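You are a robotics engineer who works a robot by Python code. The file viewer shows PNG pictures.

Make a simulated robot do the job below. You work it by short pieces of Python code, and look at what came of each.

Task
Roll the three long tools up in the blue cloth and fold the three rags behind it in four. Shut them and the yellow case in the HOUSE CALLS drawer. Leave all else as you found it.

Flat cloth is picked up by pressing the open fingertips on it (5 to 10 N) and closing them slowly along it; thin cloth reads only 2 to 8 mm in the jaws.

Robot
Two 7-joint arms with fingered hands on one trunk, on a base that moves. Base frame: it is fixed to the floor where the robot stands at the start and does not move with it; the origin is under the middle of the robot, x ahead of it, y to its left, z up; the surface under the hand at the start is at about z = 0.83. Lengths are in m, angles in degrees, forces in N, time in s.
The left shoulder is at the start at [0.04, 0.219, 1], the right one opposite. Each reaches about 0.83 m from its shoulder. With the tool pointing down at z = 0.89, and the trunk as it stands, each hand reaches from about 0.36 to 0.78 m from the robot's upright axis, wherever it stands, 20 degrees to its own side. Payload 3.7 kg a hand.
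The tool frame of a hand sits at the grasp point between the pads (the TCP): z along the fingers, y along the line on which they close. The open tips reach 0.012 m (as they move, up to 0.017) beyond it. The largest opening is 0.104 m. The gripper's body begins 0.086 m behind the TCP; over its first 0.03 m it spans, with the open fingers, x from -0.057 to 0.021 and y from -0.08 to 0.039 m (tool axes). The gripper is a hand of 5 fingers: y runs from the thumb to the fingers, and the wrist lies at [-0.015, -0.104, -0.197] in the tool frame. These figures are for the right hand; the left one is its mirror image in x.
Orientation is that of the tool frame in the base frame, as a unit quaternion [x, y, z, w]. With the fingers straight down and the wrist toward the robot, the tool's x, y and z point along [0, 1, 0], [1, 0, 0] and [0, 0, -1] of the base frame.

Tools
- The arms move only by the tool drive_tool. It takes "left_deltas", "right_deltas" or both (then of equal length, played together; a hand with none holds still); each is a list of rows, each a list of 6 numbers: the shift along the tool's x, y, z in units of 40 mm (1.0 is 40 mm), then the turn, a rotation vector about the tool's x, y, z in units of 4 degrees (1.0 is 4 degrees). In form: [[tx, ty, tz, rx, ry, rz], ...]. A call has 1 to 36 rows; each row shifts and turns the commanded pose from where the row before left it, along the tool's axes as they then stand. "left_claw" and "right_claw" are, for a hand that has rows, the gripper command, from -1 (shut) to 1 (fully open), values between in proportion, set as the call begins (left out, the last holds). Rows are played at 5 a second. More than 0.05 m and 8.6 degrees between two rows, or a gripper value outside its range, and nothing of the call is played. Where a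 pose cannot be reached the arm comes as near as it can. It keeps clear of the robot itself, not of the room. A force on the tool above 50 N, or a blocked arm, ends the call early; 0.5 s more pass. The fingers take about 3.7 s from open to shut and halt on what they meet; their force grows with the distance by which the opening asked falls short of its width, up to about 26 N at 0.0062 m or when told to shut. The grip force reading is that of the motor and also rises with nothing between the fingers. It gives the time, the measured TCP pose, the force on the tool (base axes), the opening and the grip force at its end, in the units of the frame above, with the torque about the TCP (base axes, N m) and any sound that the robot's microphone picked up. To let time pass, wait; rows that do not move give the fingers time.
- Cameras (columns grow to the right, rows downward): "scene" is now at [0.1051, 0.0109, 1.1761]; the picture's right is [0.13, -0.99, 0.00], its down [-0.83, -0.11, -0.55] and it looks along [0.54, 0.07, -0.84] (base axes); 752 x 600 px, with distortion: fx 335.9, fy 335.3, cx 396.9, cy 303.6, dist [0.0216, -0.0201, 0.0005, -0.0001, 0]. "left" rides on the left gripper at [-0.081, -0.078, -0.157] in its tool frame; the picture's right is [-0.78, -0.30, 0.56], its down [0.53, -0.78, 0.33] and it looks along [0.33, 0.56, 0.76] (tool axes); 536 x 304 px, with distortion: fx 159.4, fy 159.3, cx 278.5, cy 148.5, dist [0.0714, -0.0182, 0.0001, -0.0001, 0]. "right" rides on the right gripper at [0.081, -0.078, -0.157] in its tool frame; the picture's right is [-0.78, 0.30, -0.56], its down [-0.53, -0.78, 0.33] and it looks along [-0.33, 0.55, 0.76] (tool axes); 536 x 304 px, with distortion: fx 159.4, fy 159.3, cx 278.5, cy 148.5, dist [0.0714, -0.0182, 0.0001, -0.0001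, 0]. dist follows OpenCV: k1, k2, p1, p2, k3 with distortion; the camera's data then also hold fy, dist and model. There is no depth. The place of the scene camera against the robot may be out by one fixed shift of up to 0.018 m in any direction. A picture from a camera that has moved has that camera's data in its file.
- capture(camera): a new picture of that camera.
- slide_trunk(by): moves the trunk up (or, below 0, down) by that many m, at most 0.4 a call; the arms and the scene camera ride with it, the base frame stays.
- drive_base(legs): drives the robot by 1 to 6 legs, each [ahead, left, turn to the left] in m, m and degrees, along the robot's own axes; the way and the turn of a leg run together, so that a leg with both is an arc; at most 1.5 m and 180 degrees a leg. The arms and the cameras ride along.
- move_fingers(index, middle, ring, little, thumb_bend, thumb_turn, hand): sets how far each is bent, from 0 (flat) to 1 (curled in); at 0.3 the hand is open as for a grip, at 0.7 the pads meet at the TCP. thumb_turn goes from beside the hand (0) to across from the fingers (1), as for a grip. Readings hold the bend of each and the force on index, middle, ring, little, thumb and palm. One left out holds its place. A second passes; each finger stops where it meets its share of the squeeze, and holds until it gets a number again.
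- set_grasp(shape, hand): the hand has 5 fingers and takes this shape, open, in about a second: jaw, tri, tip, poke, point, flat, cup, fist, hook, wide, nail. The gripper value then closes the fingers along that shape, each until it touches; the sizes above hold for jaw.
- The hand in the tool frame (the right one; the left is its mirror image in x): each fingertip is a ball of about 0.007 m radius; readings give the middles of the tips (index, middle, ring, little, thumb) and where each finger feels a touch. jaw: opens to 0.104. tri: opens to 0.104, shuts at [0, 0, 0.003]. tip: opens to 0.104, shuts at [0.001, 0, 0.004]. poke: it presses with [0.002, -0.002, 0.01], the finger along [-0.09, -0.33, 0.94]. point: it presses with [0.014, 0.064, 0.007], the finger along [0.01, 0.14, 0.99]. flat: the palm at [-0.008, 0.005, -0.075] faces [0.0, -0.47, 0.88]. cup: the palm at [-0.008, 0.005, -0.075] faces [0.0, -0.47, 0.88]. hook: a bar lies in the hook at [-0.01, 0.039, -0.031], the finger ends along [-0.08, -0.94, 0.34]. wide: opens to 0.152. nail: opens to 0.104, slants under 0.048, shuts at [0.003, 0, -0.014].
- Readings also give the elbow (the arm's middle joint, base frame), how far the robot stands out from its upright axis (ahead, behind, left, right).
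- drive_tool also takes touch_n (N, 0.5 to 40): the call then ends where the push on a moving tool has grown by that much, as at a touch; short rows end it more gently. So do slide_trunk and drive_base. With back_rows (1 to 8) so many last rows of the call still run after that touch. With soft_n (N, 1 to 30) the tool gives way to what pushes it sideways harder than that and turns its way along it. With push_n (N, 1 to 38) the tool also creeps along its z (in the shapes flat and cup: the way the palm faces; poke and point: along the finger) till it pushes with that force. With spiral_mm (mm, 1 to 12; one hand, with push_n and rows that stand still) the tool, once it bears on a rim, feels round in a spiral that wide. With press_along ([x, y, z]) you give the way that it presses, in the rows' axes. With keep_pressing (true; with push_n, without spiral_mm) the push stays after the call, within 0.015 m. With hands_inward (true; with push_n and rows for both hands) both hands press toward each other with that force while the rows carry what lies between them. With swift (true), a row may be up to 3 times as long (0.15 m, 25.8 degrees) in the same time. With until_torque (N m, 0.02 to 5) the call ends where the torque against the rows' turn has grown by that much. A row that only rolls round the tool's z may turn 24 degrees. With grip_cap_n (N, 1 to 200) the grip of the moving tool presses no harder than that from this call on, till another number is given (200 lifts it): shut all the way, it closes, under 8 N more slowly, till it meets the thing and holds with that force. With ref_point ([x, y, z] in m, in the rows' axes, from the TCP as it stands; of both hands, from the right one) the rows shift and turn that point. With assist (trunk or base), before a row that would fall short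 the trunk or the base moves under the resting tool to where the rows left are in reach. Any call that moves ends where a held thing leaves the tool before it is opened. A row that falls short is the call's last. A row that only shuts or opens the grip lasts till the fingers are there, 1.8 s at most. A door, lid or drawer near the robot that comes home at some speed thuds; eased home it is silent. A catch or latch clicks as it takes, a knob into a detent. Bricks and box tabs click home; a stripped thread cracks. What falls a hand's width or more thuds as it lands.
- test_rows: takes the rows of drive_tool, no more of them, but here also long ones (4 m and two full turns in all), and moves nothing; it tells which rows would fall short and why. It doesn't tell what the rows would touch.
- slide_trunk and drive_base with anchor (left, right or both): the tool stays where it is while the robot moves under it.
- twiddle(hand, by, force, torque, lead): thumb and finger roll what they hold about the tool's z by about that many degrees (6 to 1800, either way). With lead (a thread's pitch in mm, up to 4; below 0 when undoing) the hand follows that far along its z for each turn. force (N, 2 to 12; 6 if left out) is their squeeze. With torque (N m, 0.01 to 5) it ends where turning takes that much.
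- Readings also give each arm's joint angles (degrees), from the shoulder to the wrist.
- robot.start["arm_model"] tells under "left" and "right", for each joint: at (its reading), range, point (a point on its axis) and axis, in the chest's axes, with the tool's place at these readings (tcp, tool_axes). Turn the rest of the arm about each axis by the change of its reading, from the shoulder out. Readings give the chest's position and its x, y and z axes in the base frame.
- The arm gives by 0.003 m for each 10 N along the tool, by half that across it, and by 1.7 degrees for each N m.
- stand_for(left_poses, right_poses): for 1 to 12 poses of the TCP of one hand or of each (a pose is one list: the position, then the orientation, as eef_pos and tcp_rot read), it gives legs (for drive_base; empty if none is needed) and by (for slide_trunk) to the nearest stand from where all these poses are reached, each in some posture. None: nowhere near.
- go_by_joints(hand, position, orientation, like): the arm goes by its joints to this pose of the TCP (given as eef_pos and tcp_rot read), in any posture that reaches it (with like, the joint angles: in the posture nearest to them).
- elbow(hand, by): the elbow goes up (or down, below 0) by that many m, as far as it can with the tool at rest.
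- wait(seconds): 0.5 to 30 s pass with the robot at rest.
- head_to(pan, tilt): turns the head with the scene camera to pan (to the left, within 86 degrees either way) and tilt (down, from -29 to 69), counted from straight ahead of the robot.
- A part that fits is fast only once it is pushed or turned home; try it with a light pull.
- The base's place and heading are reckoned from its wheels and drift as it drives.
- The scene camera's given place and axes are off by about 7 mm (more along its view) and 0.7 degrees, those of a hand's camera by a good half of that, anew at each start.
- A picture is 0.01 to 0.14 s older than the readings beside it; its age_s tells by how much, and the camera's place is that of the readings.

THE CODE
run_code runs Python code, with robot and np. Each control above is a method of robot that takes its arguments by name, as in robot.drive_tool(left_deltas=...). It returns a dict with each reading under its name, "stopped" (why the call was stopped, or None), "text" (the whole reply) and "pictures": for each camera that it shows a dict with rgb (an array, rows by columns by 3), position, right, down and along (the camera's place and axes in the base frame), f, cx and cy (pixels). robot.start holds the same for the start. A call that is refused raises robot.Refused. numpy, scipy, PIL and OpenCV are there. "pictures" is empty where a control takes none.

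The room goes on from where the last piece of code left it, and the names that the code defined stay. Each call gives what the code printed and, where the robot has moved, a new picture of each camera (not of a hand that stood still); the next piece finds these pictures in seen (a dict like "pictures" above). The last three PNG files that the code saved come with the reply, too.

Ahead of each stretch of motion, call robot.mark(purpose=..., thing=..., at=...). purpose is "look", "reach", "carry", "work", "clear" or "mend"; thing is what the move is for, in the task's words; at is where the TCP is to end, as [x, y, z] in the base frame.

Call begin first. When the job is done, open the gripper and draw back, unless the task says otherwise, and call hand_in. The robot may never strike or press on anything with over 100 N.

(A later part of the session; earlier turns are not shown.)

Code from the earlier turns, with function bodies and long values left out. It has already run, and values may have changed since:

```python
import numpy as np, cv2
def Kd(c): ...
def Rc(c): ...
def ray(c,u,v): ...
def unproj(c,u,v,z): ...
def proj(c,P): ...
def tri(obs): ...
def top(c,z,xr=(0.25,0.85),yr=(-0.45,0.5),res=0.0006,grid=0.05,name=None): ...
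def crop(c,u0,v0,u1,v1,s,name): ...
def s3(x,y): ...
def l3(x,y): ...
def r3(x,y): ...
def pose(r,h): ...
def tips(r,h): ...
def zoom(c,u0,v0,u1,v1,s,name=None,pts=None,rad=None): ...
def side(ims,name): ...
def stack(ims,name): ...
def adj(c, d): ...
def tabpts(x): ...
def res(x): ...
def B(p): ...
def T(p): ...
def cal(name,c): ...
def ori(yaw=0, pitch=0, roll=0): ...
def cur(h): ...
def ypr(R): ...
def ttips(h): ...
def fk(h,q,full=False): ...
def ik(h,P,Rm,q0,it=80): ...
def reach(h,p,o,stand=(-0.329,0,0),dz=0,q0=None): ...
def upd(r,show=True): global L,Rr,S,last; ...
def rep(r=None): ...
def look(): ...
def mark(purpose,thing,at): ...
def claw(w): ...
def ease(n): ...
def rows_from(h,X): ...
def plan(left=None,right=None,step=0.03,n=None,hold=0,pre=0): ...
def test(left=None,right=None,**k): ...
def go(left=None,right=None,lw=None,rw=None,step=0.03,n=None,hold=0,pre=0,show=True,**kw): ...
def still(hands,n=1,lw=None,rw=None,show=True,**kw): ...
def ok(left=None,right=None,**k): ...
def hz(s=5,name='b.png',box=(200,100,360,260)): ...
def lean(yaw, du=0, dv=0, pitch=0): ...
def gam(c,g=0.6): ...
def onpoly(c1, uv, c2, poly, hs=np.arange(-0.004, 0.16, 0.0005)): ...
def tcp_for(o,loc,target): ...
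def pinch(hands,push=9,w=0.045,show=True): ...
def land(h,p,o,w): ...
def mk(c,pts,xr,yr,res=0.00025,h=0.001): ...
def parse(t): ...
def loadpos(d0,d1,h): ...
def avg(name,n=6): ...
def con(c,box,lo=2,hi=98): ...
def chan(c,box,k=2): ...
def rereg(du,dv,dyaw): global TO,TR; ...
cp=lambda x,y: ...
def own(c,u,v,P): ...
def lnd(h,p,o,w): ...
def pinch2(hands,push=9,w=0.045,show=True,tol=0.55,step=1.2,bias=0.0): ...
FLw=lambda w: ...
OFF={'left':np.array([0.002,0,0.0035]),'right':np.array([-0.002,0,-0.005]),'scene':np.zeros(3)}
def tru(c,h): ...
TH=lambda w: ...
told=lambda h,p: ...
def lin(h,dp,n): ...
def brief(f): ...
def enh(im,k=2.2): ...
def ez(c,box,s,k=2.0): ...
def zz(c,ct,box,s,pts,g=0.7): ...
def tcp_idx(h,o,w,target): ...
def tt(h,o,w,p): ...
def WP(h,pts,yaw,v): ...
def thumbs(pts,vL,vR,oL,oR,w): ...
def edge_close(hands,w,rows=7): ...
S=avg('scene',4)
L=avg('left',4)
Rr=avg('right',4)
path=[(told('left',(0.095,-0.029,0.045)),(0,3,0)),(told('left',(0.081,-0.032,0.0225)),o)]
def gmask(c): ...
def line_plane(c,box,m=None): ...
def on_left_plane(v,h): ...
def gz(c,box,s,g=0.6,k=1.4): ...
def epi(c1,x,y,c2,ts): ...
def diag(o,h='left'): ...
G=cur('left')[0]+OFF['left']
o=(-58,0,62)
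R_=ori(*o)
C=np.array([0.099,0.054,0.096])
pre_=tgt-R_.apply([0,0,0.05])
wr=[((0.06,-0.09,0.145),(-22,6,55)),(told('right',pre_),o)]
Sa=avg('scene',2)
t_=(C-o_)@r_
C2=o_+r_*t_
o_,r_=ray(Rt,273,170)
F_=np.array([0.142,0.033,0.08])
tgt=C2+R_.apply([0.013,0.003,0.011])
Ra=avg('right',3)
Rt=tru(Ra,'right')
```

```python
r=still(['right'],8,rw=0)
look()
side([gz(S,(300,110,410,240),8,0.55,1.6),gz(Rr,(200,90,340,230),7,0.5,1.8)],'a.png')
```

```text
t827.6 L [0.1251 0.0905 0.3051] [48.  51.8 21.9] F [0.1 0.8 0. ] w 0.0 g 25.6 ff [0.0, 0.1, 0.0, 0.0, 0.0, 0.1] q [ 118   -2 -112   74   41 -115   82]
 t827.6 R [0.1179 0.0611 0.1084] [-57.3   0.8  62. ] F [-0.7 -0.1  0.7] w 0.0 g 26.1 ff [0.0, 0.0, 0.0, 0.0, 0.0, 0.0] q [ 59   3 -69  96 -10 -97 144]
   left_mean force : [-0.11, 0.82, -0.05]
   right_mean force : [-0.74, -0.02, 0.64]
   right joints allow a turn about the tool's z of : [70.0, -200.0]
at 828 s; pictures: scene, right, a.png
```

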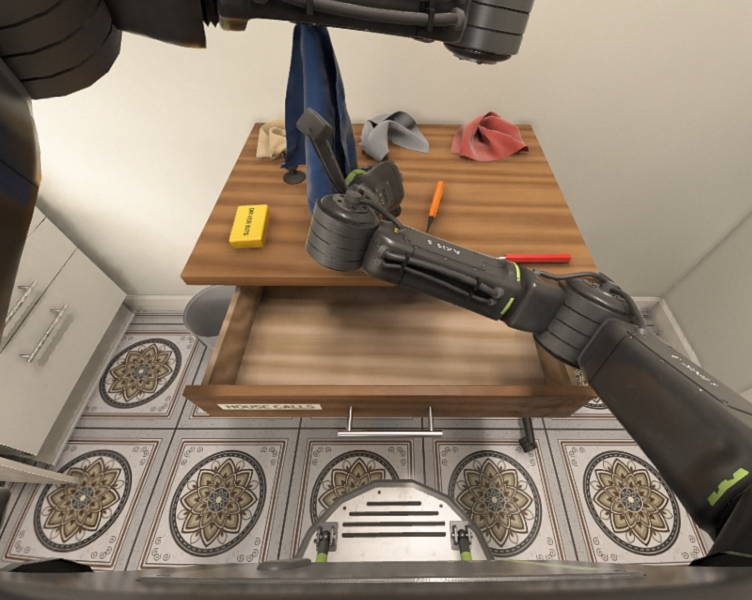

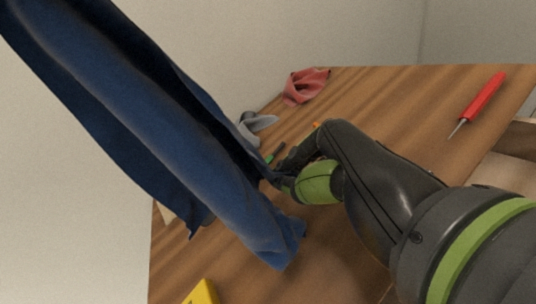

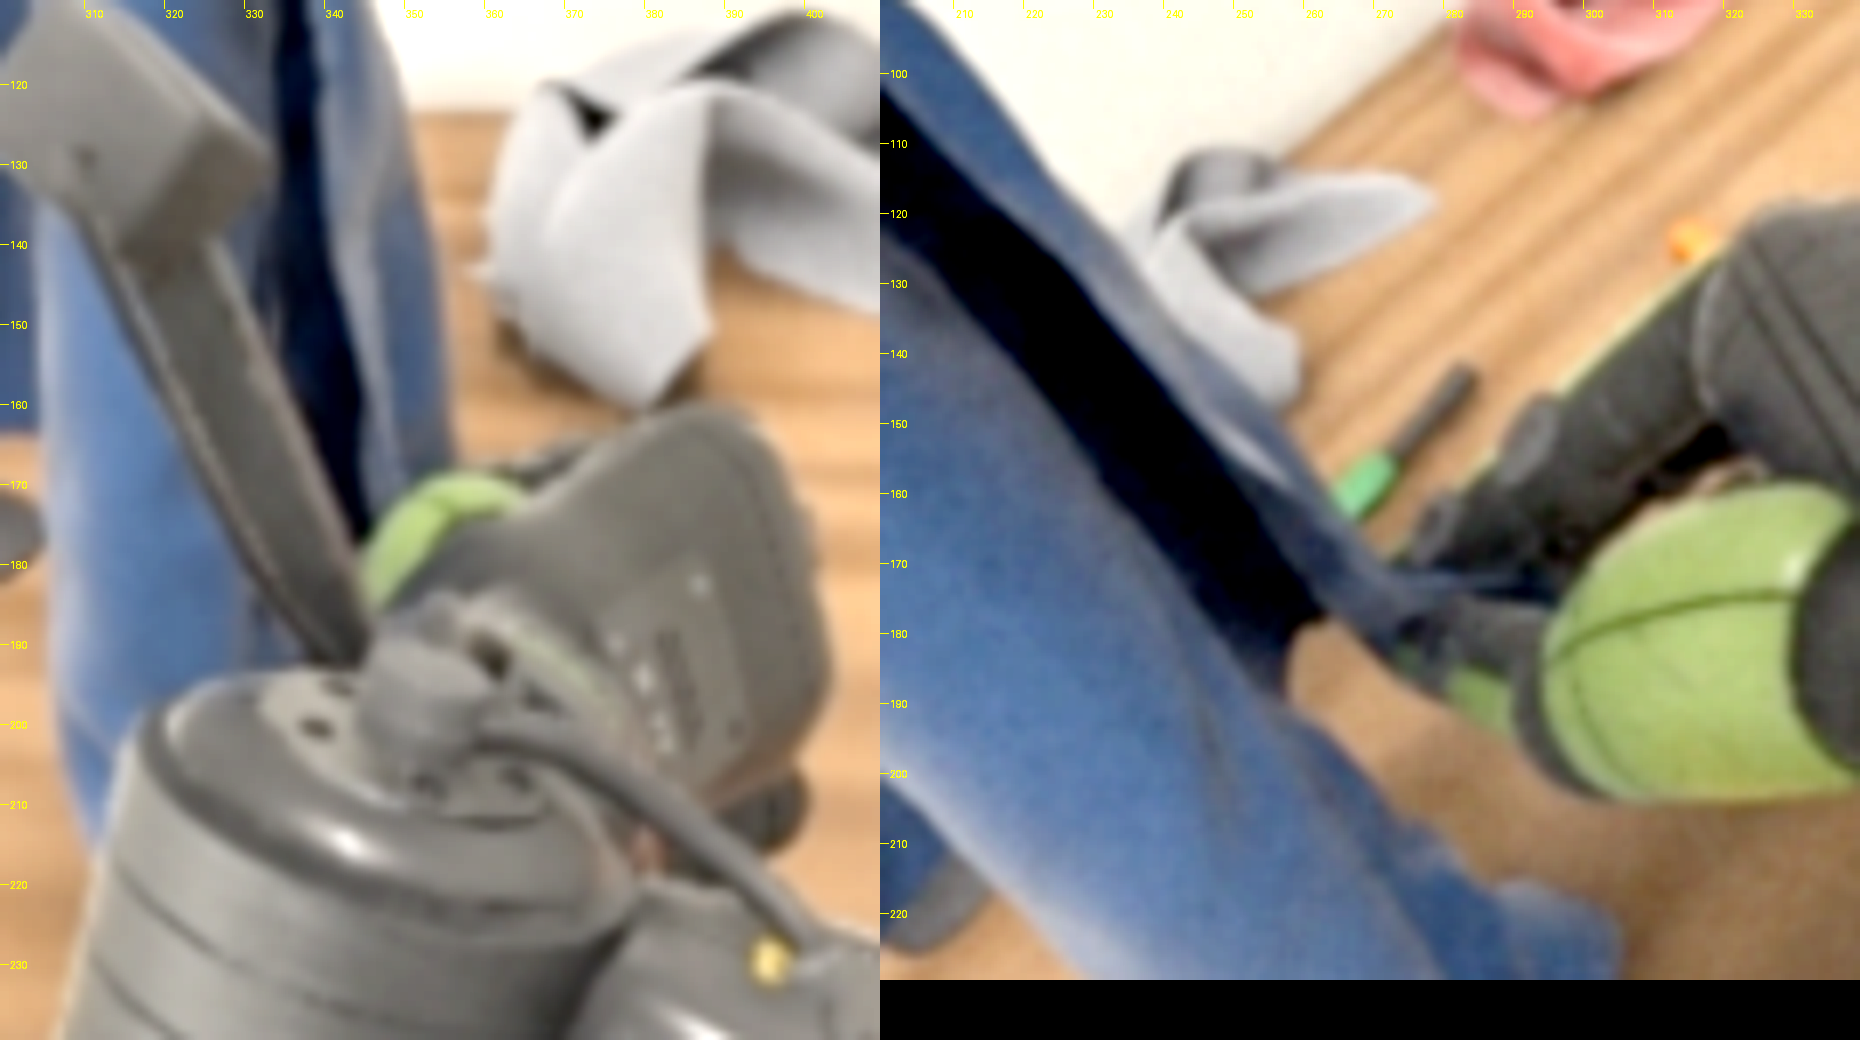

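```python
def pair(M,phi,half,du=0):
    d=np.array([du,np.cos(np.radians(phi)),np.sin(np.radians(phi))])*half
    return told('left',np.array(M)+d),told('right',np.array(M)-d)
st=[((0.105,0.075,0.215),62,(25,46,5),(-38,8,55)),((0.07,0.065,0.24),32,(0,42,-4),(-8,25,30)),((0.02,0.055,0.255),8,(-10,40,-4),(10,38,8)),((-0.015,0.052,0.25),0,(-10,40,0),(10,40,0))]
wl=[];wr=[]
for (M,phi,ol,orr),half in zip(st,(0.101,0.101,0.104,0.106)):
    a,b=pair(M,phi,half); wl.append((a,ol)); wr.append((b,orr))
pp=plan(wl,wr,step=0.03); print(len(pp['left_deltas']))
fl,_=path('left',wl); fr,_=path('right',wr); s=np.linspace(0,1,21)
print(np.linalg.norm(fl(s)[:,:3]+OFF['left']-fr(s)[:,:3]-OFF['right'],axis=1).round(3))
print(ok(wl,wr))
```

```text
17
[0.208 0.205 0.203 0.201 0.199 0.197 0.196 0.195 0.195 0.195 0.196 0.198 0.199 0.201 0.202 0.203 0.204 0.205 0.207 0.209 0.212]
left hand would fall short: row 17 (row 17: joint 4 at its end (1 is at the shoulder); short by 0.003 m and 0.0 degrees; the last pose is in reach with the trunk moved by -0.05 m; with assist the robot looks for a place from which the rows are in reach)
left fingertips at the last pose, as now bent (base frame): [[0.35, 0.197, 1.075], [0.356, 0.217, 1.074], [0.356, 0.232, 1.076], [0.355, 0.248, 1.087], [0.349, 0.209, 1.076]]
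right fingertips at the last pose, as now bent (base frame): [[0.32, 0.005, 1.084], [0.319, -0.011, 1.083], [0.315, -0.029, 1.085], [0.308, -0.043, 1.096], [0.313, -0.002, 1.079]]
False
at 831 s; pictures: scene
```

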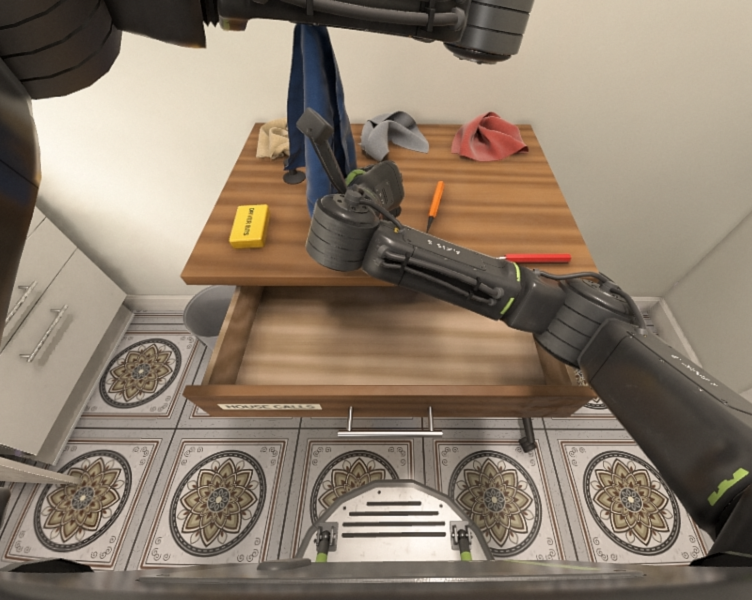

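```python
st=[((0.105,0.075,0.215),62,(25,46,5),(-38,8,55)),((0.07,0.065,0.24),32,(0,38,-6),(-8,20,30)),((0.02,0.055,0.255),8,(-14,28,-8),(14,26,10)),((-0.025,0.052,0.25),0,(-16,24,-6),(16,24,6))]
wl=[];wr=[]
for (M,phi,ol,orr),half in zip(st,(0.102,0.103,0.105,0.106)):
    a,b=pair(M,phi,half); wl.append((a,ol)); wr.append((b,orr))
mark('mend','blue cloth',wr[-1][0])
if ok(wl,wr,step=0.025):
    go(wl,wr,step=0.025,hold=2)
    look()
    gz(S,(230,0,500,300),4,0.7,1.2).save('a.png')
```

```text
t835.8 L [-0.0274  0.1575  0.2461] [-16.  24.  -6.] F [-0.1  0.7 -0.1] w 0.0 g 26.8 ff [0.0, 0.0, 0.0, 0.0, 0.0, 0.0] q [123  66 -96 135  65 -61  69]
 t835.8 R [-0.0243 -0.0532  0.255 ] [15.7 24.   6.3] F [-0.1 -0.2  0.2] w 0.0 g 26.4 ff [0.1, 0.0, 0.1, 0.0, 0.0, 0.1] q [ 91  37 -59 130  53 -92  72]
   stopped : None
   text : t: 835.8
left_eef_pos: [0.3369, 0.2089, 1.0761]
left_tcp_rot: [0.821, 0.53, 0.067, 0.203]
left_wrist_force: [0.0, 0.7, -0.1]
left_mean force: [0.03, 0.61, -0.15]
left_wrist_torque: [-0.06, -0.02, -0.03]
left_width: 0.0
left_finger_force: 26.8
left_shape: jaw
left_bend: [0.68, 0.7, 0.72, 0.72, 0.7, 1.0]
left_finger forces: [0.0, 0.0, 0.0, 0.0, 0.0, 0.0]
left_fingertips: [[-0.007, 0.0034, 0.0042], [0.0131, 0.0029, 0.0059], [0.0273, 0.0004, -0.0004], [0.0422, 0.0023, -0.0126], [0.0039, 0.0015, 0.0008]]
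left_joint angles: [122.6, 65.5, -95.7, 134.8, 65.3, -61.0, 68.7]
left_elbow: [0.1209, 0.5921, 1.166]
right_eef_pos: [0.3048, 0.0006, 1.085]
right_tcp_rot: [0.662, 0.719, 0.19, 0.099]
right_wrist_force: [-0.1, -0.2, 0.2]
right_mean force: [-0.25, 0.18, 0.18]
right_wrist_torque: [0.01, 0.01, 0.0]
right_width: 0.0
right_finger_force: 26.4
right_shape: jaw
right_bend: [0.69, 0.71, 0.72, 0.72, 0.7, 1.0]
right_finger forces: [0.1, 0.0, 0.1, 0.0, 0.0, 0.1]
right_fingertips: [[0.0075, 0.0042, 0.0048], [-0.0094, 0.003, 0.0044], [-0.0273, -0.0001, -0.0001], [-0.0425, 0.0023, -0.0133], [-0.0011, -0.0035, 0.0018]]
right_joint angles: [90.8, 37.1, -59.1, 130.5, 52.6, -91.9, 71.9]
right_elbow: [0.106, -0.3141, 1.1009]
left joints allow a turn about the tool's z of: [220.0, -110.0]
right joints allow a turn about the tool's z of: [100.0, -230.0]
trunk travel left (down, up): [-0.323, 0.148]
robot x, y, heading: [-0.1249, 0.1246, -9.6]
stands out: [0.48, 0.39, 0.56, 0.47]
chest position: [-0.1253, 0.1279, 1.0861]
chest axes: [[0.9859, -0.1671, -0.0013], [0.1671, 0.9859, -0.0006], [0.0013, 0.0004, 1.0]]
head pan, tilt: [0.0, 54.9]
   t : 835.8
   left_eef_pos : [0.3369, 0.2089, 1.0761]
   left_tcp_rot : [0.821, 0.53, 0.067, 0.203]
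   left_wrist_force : [0.0, 0.7, -0.1]
   left_mean force : [0.03, 0.61, -0.15]
   left_wrist_torque : [-0.06, -0.02, -0.03]
   left_width : 0.0
   left_finger_force : 26.8
   left_shape : jaw
   left_bend : [0.68, 0.7, 0.72, 0.72, 0.7, 1.0]
   left_finger forces : [0.0, 0.0, 0.0, 0.0, 0.0, 0.0]
   left_fingertips : [[-0.007, 0.0034, 0.0042], [0.0131, 0.0029, 0.0059], [0.0273, 0.0004, -0.0004], [0.0422, 0.0023, -0.0126], [0.0039, 0.0015, 0.0008]]
   left_joint angles : [122.6, 65.5, -95.7, 134.8, 65.3, -61.0, 68.7]
   left_elbow : [0.1209, 0.5921, 1.166]
   right_eef_pos : [0.3048, 0.0006, 1.085]
   right_tcp_rot : [0.662, 0.719, 0.19, 0.099]
   right_wrist_force : [-0.1, -0.2, 0.2]
   right_mean force : [-0.25, 0.18, 0.18]
   right_wrist_torque : [0.01, 0.01, 0.0]
   right_width : 0.0
   right_finger_force : 26.4
   right_shape : jaw
   right_bend : [0.69, 0.71, 0.72, 0.72, 0.7, 1.0]
   right_finger forces : [0.1, 0.0, 0.1, 0.0, 0.0, 0.1]
   right_fingertips : [[0.0075, 0.0042, 0.0048], [-0.0094, 0.003, 0.0044], [-0.0273, -0.0001, -0.0001], [-0.0425, 0.0023, -0.0133], [-0.0011, -0.0035, 0.0018]]
   right_joint angles : [90.8, 37.1, -59.1, 130.5, 52.6, -91.9, 71.9]
   right_elbow : [0.106, -0.3141, 1.1009]
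   left joints allow a turn about the tool's z of : [220.0, -110.0]
   right joints allow a turn about the tool's z of : [100.0, -230.0]
   trunk travel left (down, up) : [-0.323, 0.148]
   robot x, y, heading : [-0.1249, 0.1246, -9.6]
   stands out : [0.48, 0.39, 0.56, 0.47]
   chest position : [-0.1253, 0.1279, 1.0861]
   chest axes : [[0.9859, -0.1671, -0.0013], [0.1671, 0.9859, -0.0006], [0.0013, 0.0004, 1.0]]
   head pan, tilt : [0.0, 54.9]
at 836 s; pictures: scene, right, left, a.png
```

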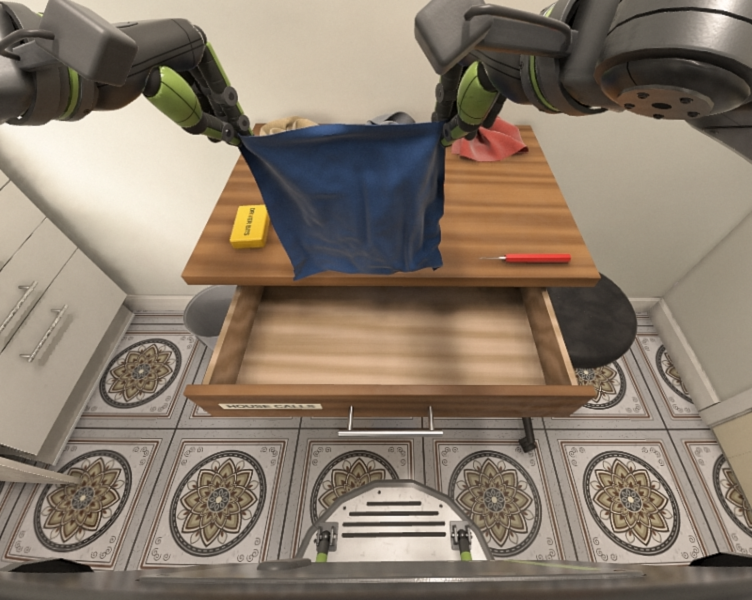

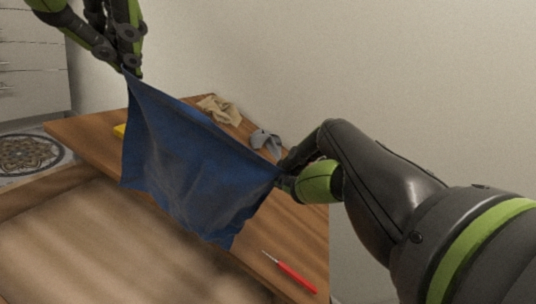

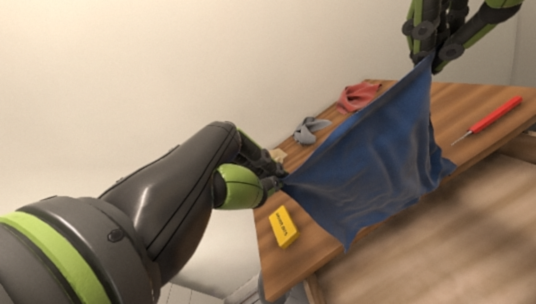

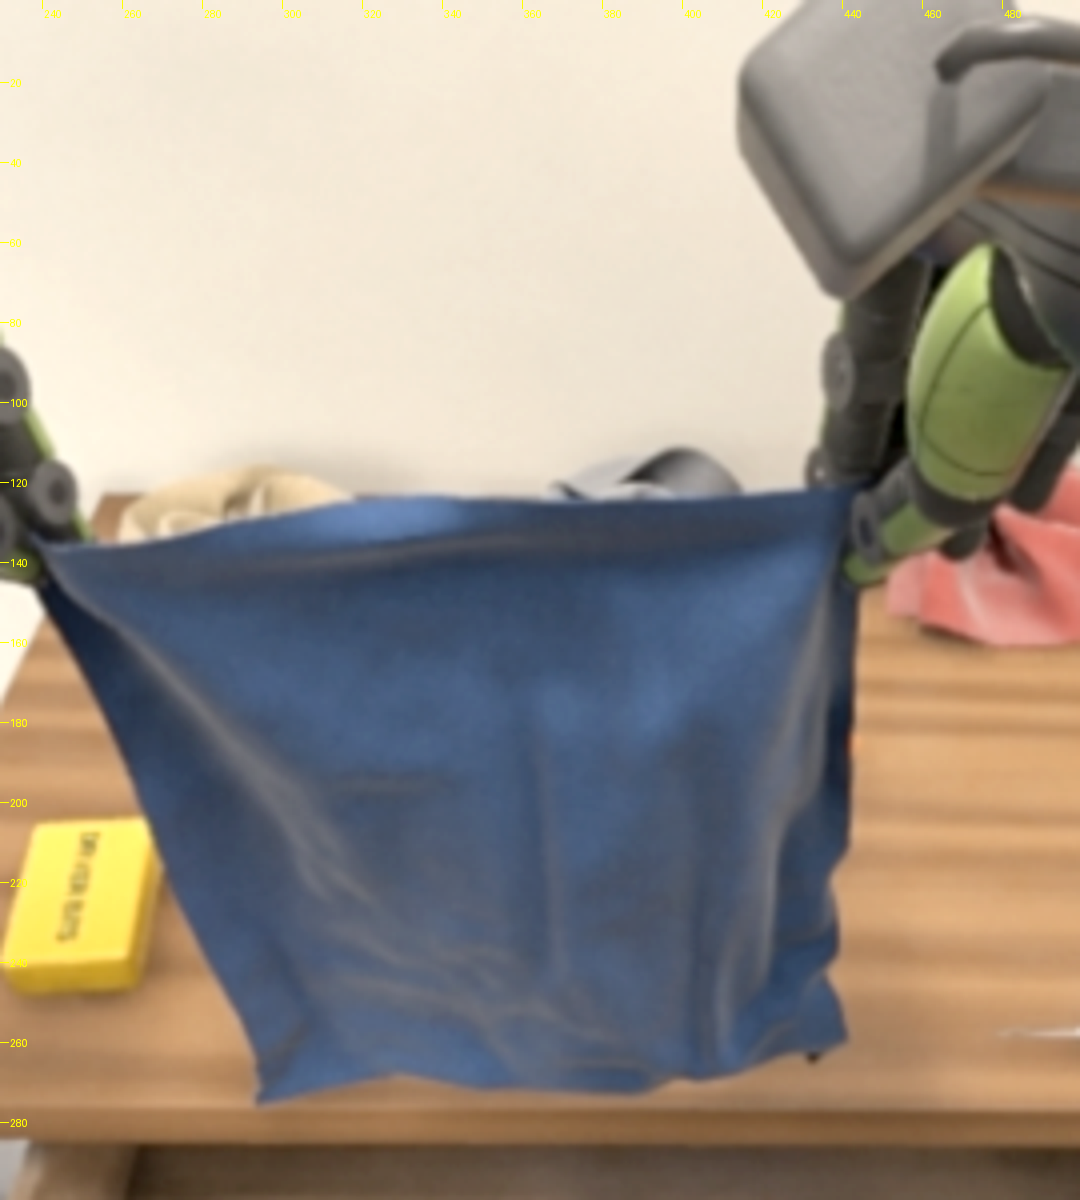

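```python
look()
Lt=tru(L,'left'); Rt=tru(Rr,'right')
side([gz(S,(280,220,460,290),6),gz(L,(320,130,480,260),5)],'a.png')
gz(Rr,(100,140,260,260),6).save('b.png')
```

```text
at 839 s; pictures: a.png, b.png
```

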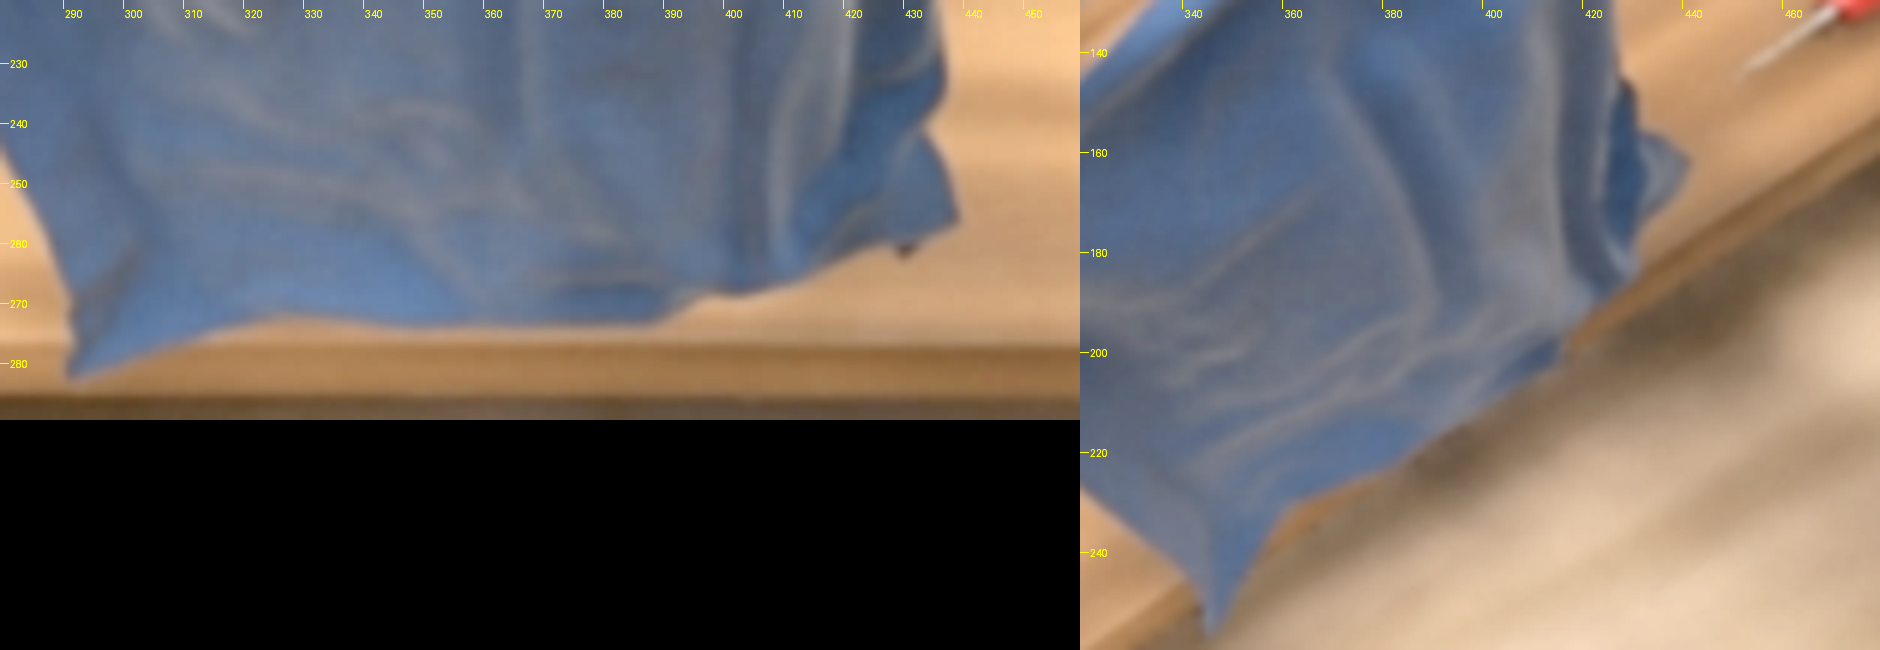

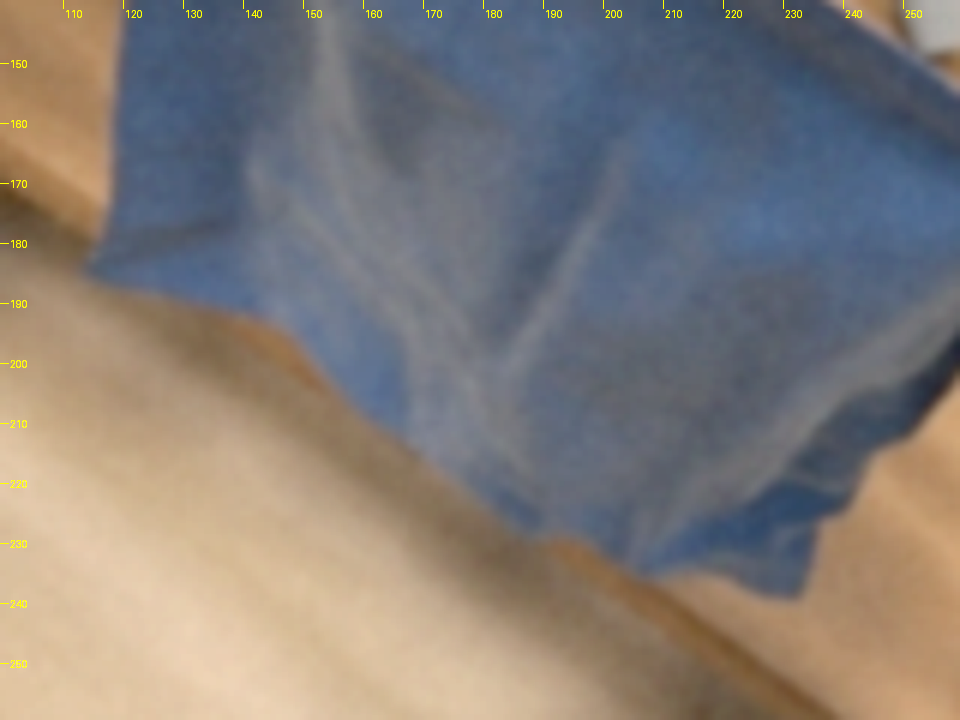

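```python
st=robot.start
print(tri([(S,291,282),(Lt,346,256),(Rt,114,184)]), tri([(S,439,257),(Lt,441,162),(Rt,232,239)]), tri([(S,389,273),(Lt,415,203),(Rt,189,229)]))
```

```text
(array([-0.0266,  0.1585,  0.0182]), [0.0004, 0.0013, 0.0015]) (array([-0.0117, -0.0694,  0.0614]), [0.0012, 0.0014, 0.0016]) (array([-0.0278,  0.0055,  0.039 ]), [0.002, 0.0023, 0.0008])
at 839 s; pictures: none, as the robot has not moved
```

```python
pts=[(-0.042,0.225,20,17),(-0.036,0.17,20,16),(0.02,0.135,22,14),(0.10,0.088,24,12),(0.15,0.055,25,11)]
wl=[(told('left',(u,0.159,z)),(-y,p,-4)) for u,z,p,y in pts]; wr=[(told('right',(u,-0.056,z)),(y,p,4)) for u,z,p,y in pts]
mark('mend','blue cloth',wr[-1][0])
if ok(wl,wr,step=0.02):
    go(wl,wr,step=0.02,hold=1)
    look(); Lt=tru(L,'left'); Rt=tru(Rr,'right')
    gz(S,(260,160,500,340),7,0.7,1.2).save('a.png')
```

```text
t843.4 L [0.1482 0.1598 0.0519] [-11.2  24.8  -3.8] F [ 0.  -0.2  0. ] w 0.0 g 26.1 ff [0.0, 0.0, 0.0, 0.0, 0.0, 0.0] q [  93   47 -106  103   25  -41   84]
 t843.4 R [ 0.152  -0.0559  0.0608] [11.3 24.7  3.8] F [-0.4  1.   0.2] w 0.0 g 26.1 ff [0.1, 0.0, 0.1, 0.0, 0.1, 0.0] q [ 71  32 -76  99  22 -60  67]
   left joints allow a turn about the tool's z of : [360.0, -140.0]
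   right joints allow a turn about the tool's z of : [160.0, -40.0]
at 844 s; pictures: scene, right, left, a.png
```

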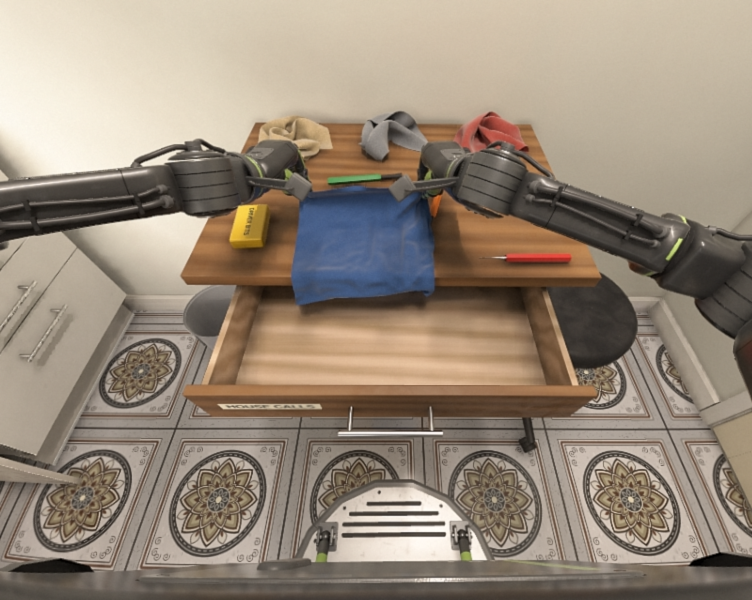

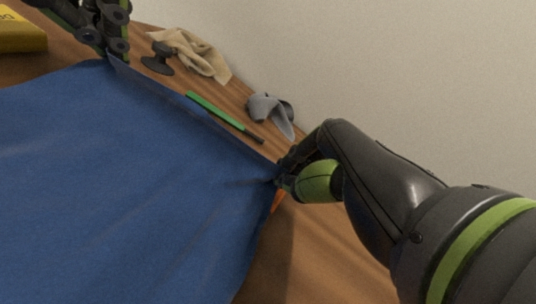

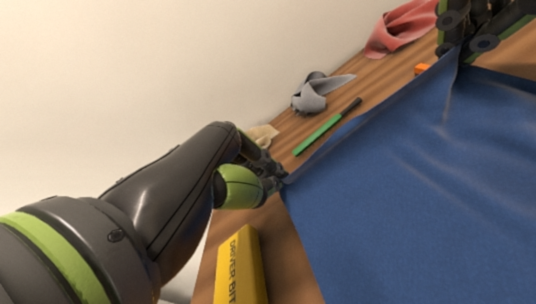

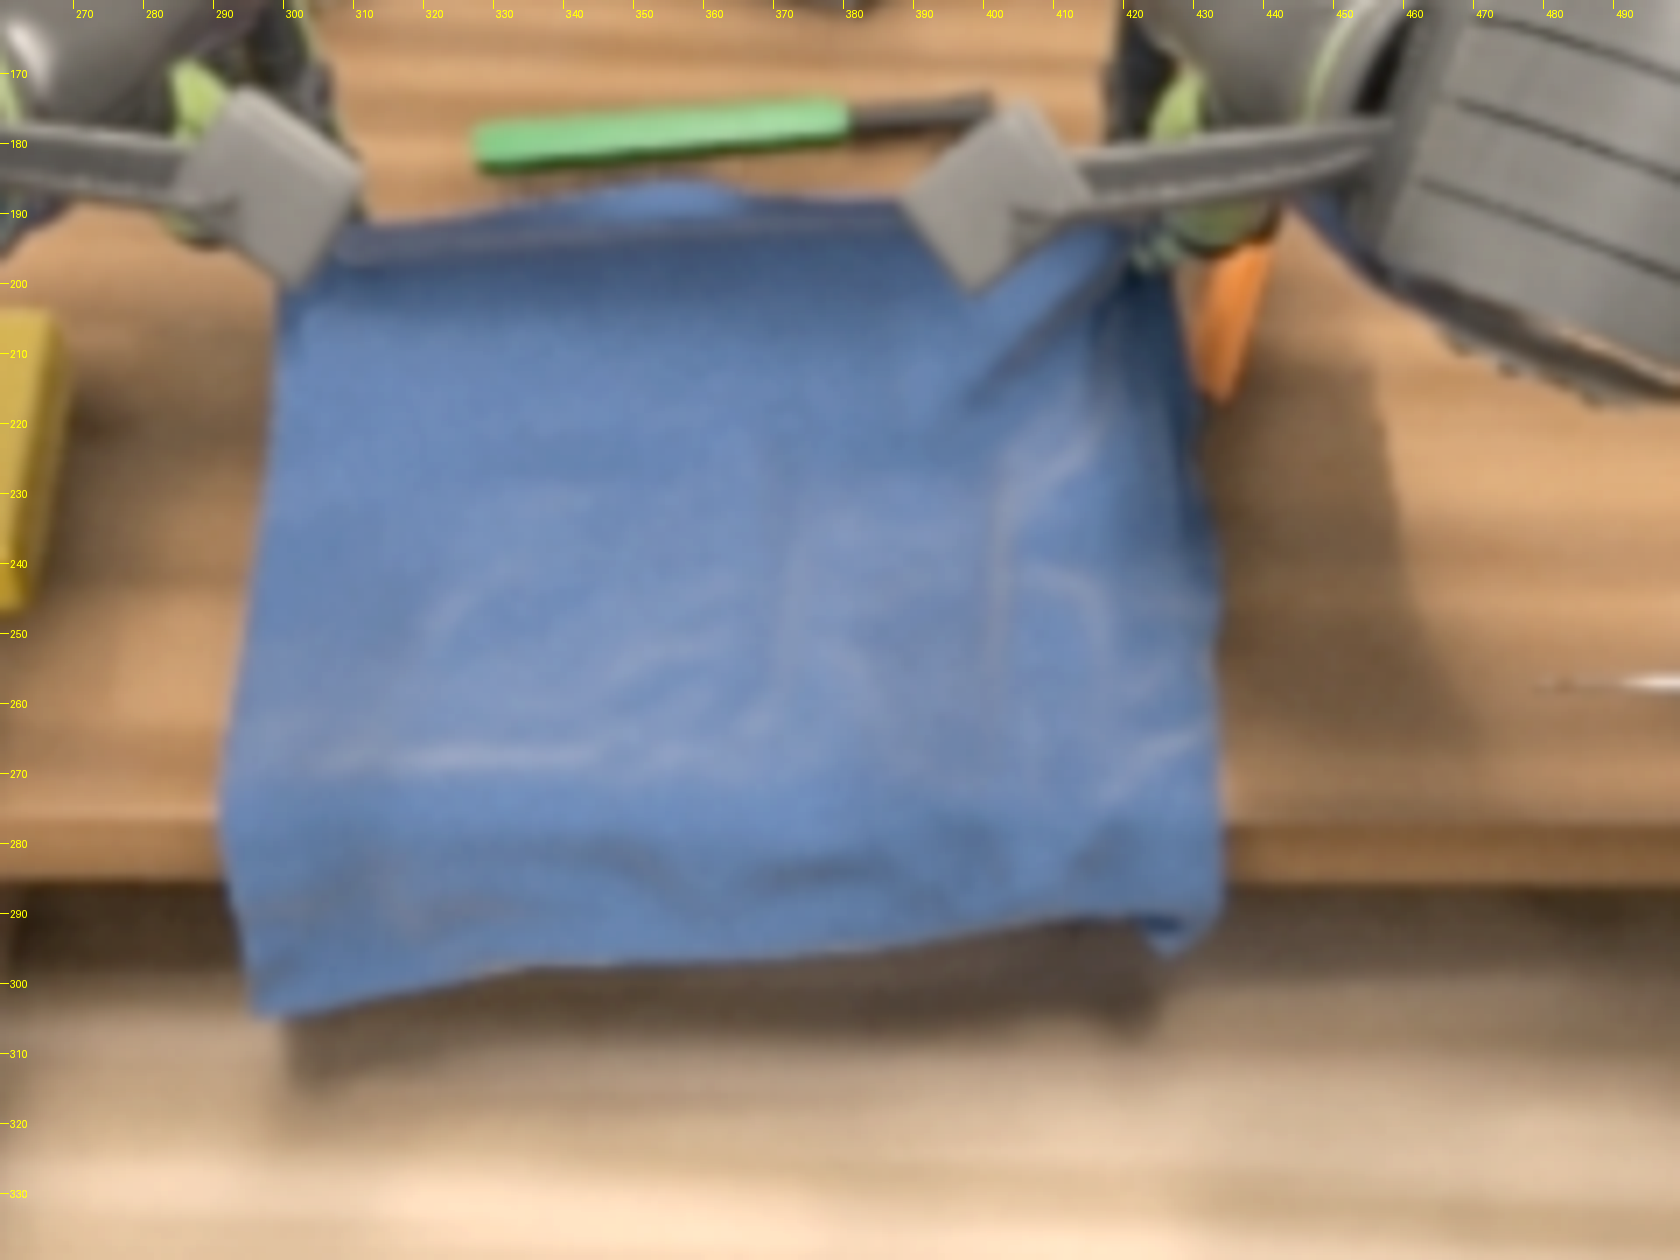

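```python
wl=[(told('left',(0.178,0.160,0.036)),(-11,27,-4)),(told('left',(0.197,0.160,0.020)),(-11,28,-4))]
wr=[(told('right',(0.172,-0.054,0.042)),(11,27,4)),(told('right',(0.186,-0.054,0.031)),(11,28,4))]
if ok(wl,wr,step=0.012):
    go(wl,wr,step=0.012,hold=1)
    look(); Lt=tru(L,'left'); Rt=tru(Rr,'right')
    gz(S,(260,160,500,320),7,0.7,1.2).save('a.png')
    top(gam(S,0.8),0.0,(-0.07,0.3),(-0.15,0.27),res=0.0004,grid=0.025,name='b.png')
```

```text
t845.8 L [0.1952 0.1603 0.0172] [-10.8  28.3  -4. ] F [-0.5 -0.2  0.2] w 0.0 g 26.2 ff [0.0, 0.1, 0.0, 0.0, 0.1, 0.0] q [  85   42 -104   90   14  -35   90]
 t845.8 R [ 0.1878 -0.0541  0.0358] [10.5 28.   4. ] F [-0.4  0.8  0.3] w 0.0 g 26.0 ff [0.0, 0.1, 0.0, 0.1, 0.0, 0.0] q [ 68  28 -76  90  15 -53  69]
   left joints allow a turn about the tool's z of : [120.0, -150.0]
   right joints allow a turn about the tool's z of : [130.0, -40.0]
at 846 s; pictures: scene, right, left, a.png, b.png
```

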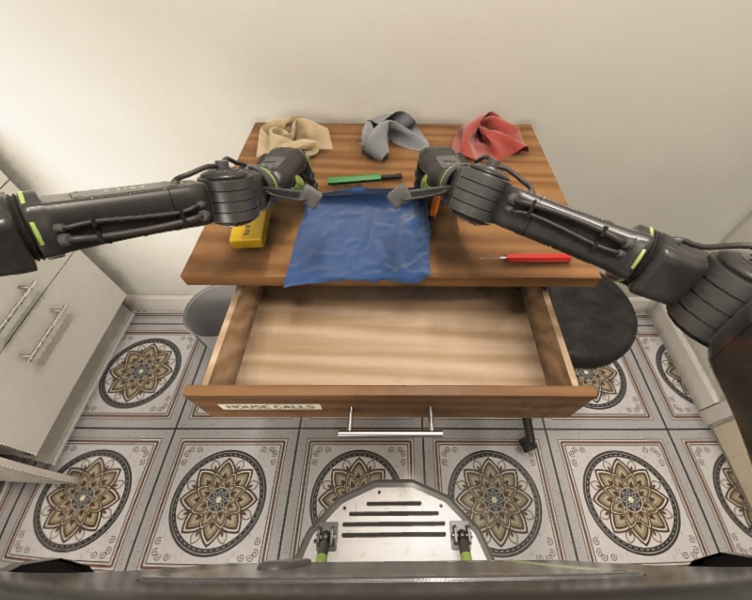

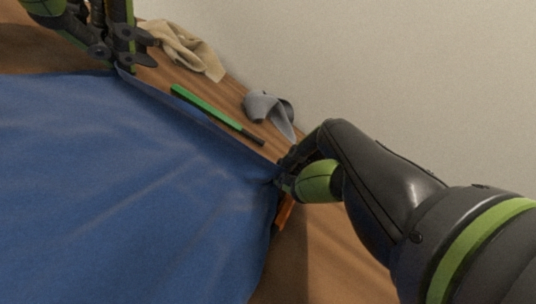

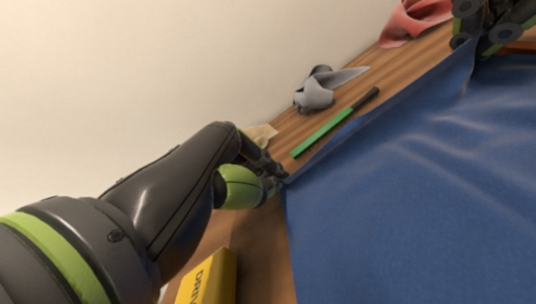

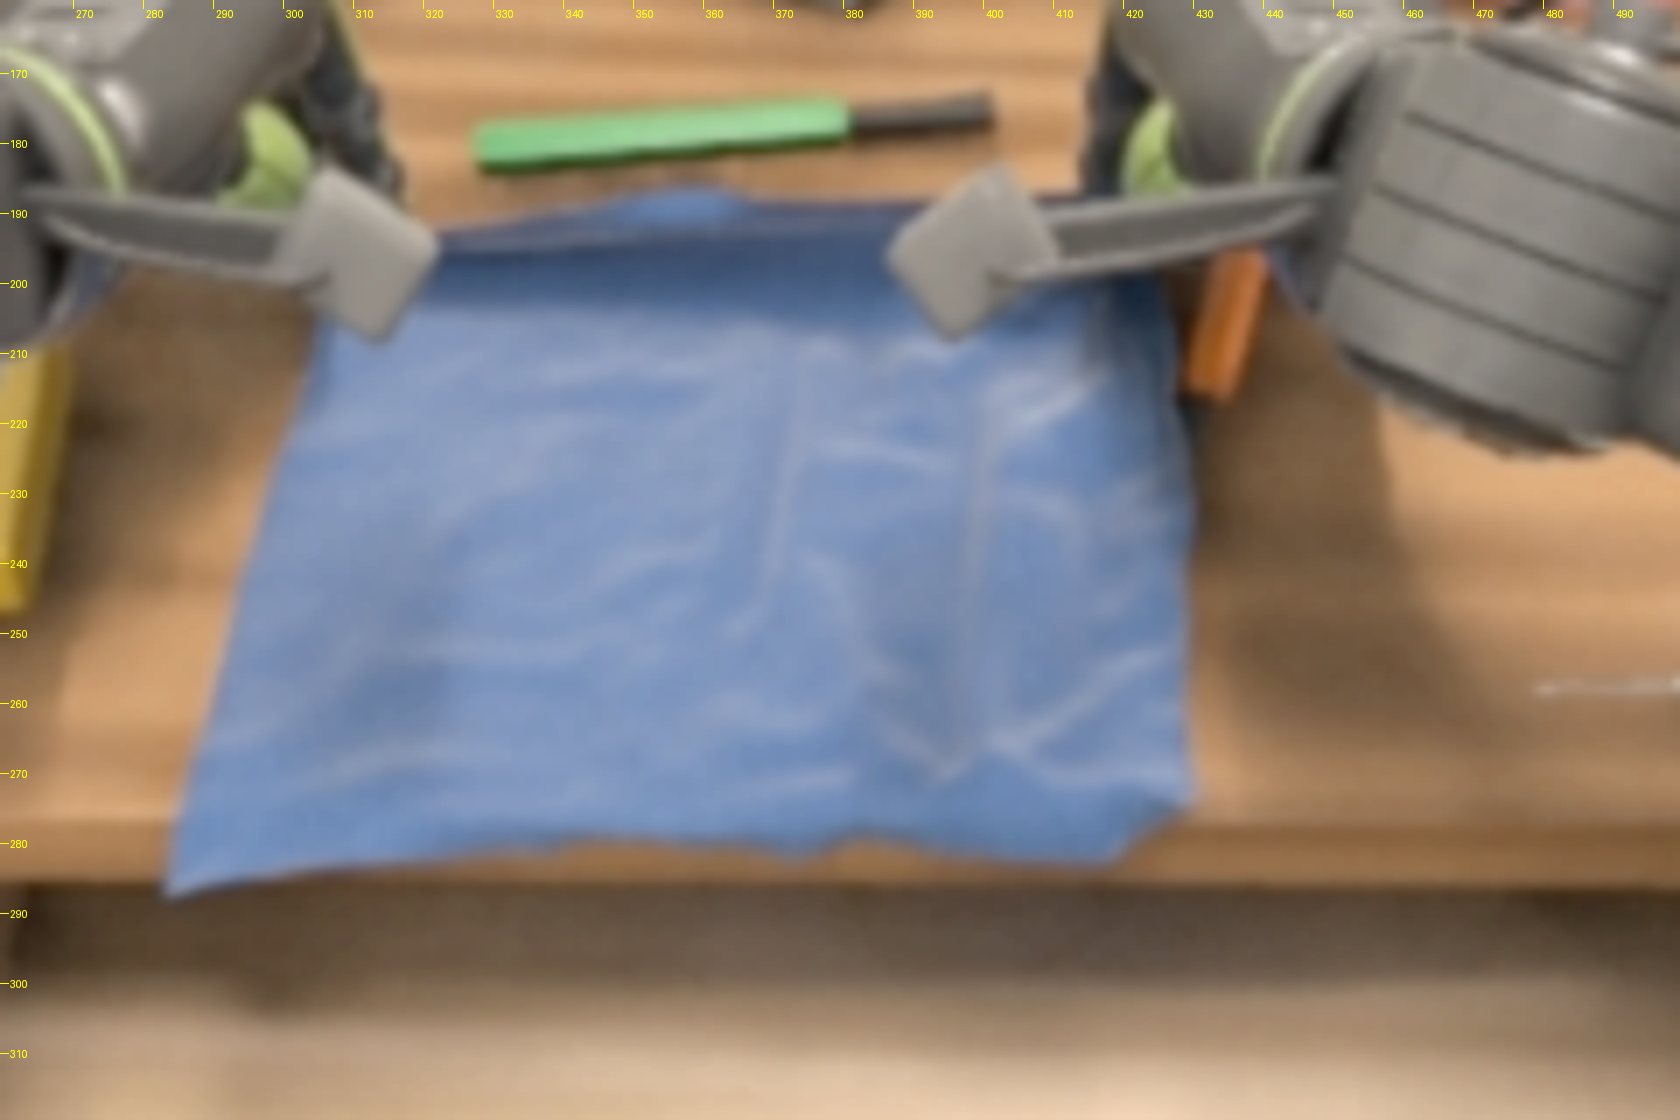

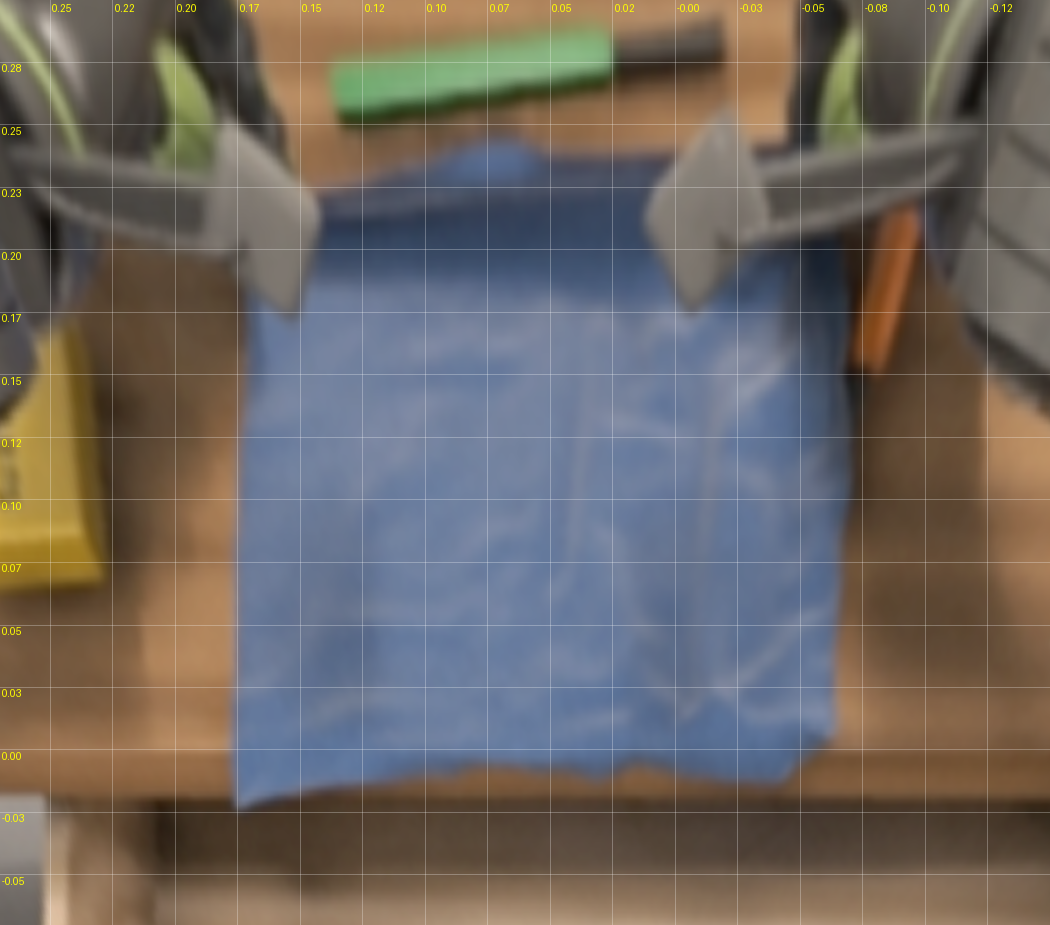

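```python
mark('clear','blue cloth',(0.19,-0.07,0.07))
rows=[[0,0.003/0.04,-0.001/0.04,0,0,0]]*3+[[0.]*6]
upd(robot.drive_tool(left_deltas=rows,right_deltas=rows,left_claw=claw(0.024),right_claw=claw(0.026)),False)
pl0=cur('left')[0]; pr0=cur('right')[0]
wl=[(pl0+np.array([-0.008,0.0,0.028]),(-10,26,-3)),((0.215,0.125,0.068),(-2,18,0)),(told('left',(0.257,0.085,0.050)),(7,10,0))]
wr=[(pr0+np.array([-0.008,0,0.028]),(12,26,3)),((0.205,-0.085,0.075),(42,14,0)),(told('right',(0.226,-0.097,0.052)),(73,0,0))]
mark('reach','the orange and green long tools',(0.226,-0.097,0.015))
if ok(wl,wr,step=0.03):
    go(wl,wr,step=0.03,rw=0.03)
    look(); Lt=tru(L,'left'); Rt=tru(Rr,'right')
    side([top(gam(c,0.8),0.008,(0.05,0.33),(-0.16,0.22),res=0.0005,grid=0.025) for c in (Lt,Rt)],'a.png')
    top(gam(S,0.8),0.0,(-0.07,0.3),(-0.15,0.27),res=0.0004,grid=0.025,name='b.png')
```

```text
right hand would fall short: row 12, 13 (row 12: the arm is stretched; short by 0.006 m and 5.0 degrees; no clear posture reaches the last pose from here; it does with the base 0.1 m ahead and 0.0 to the left; it does with the tool turned by [10.0, -28.0, 0.0] degrees about the base axes; with assist the robot looks for a place from which the rows are in reach)
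left fingertips at the last pose, as now bent (base frame): [[0.622, 0.084, 0.876], [0.623, 0.101, 0.876], [0.624, 0.118, 0.88], [0.623, 0.133, 0.892], [0.584, 0.091, 0.87]]
right fingertips at the last pose, as now bent (base frame): [[0.55, -0.064, 0.883], [0.566, -0.071, 0.883], [0.58, -0.078, 0.886], [0.595, -0.082, 0.9], [0.537, -0.103, 0.884]]
at 847 s; pictures: scene, right, left
```

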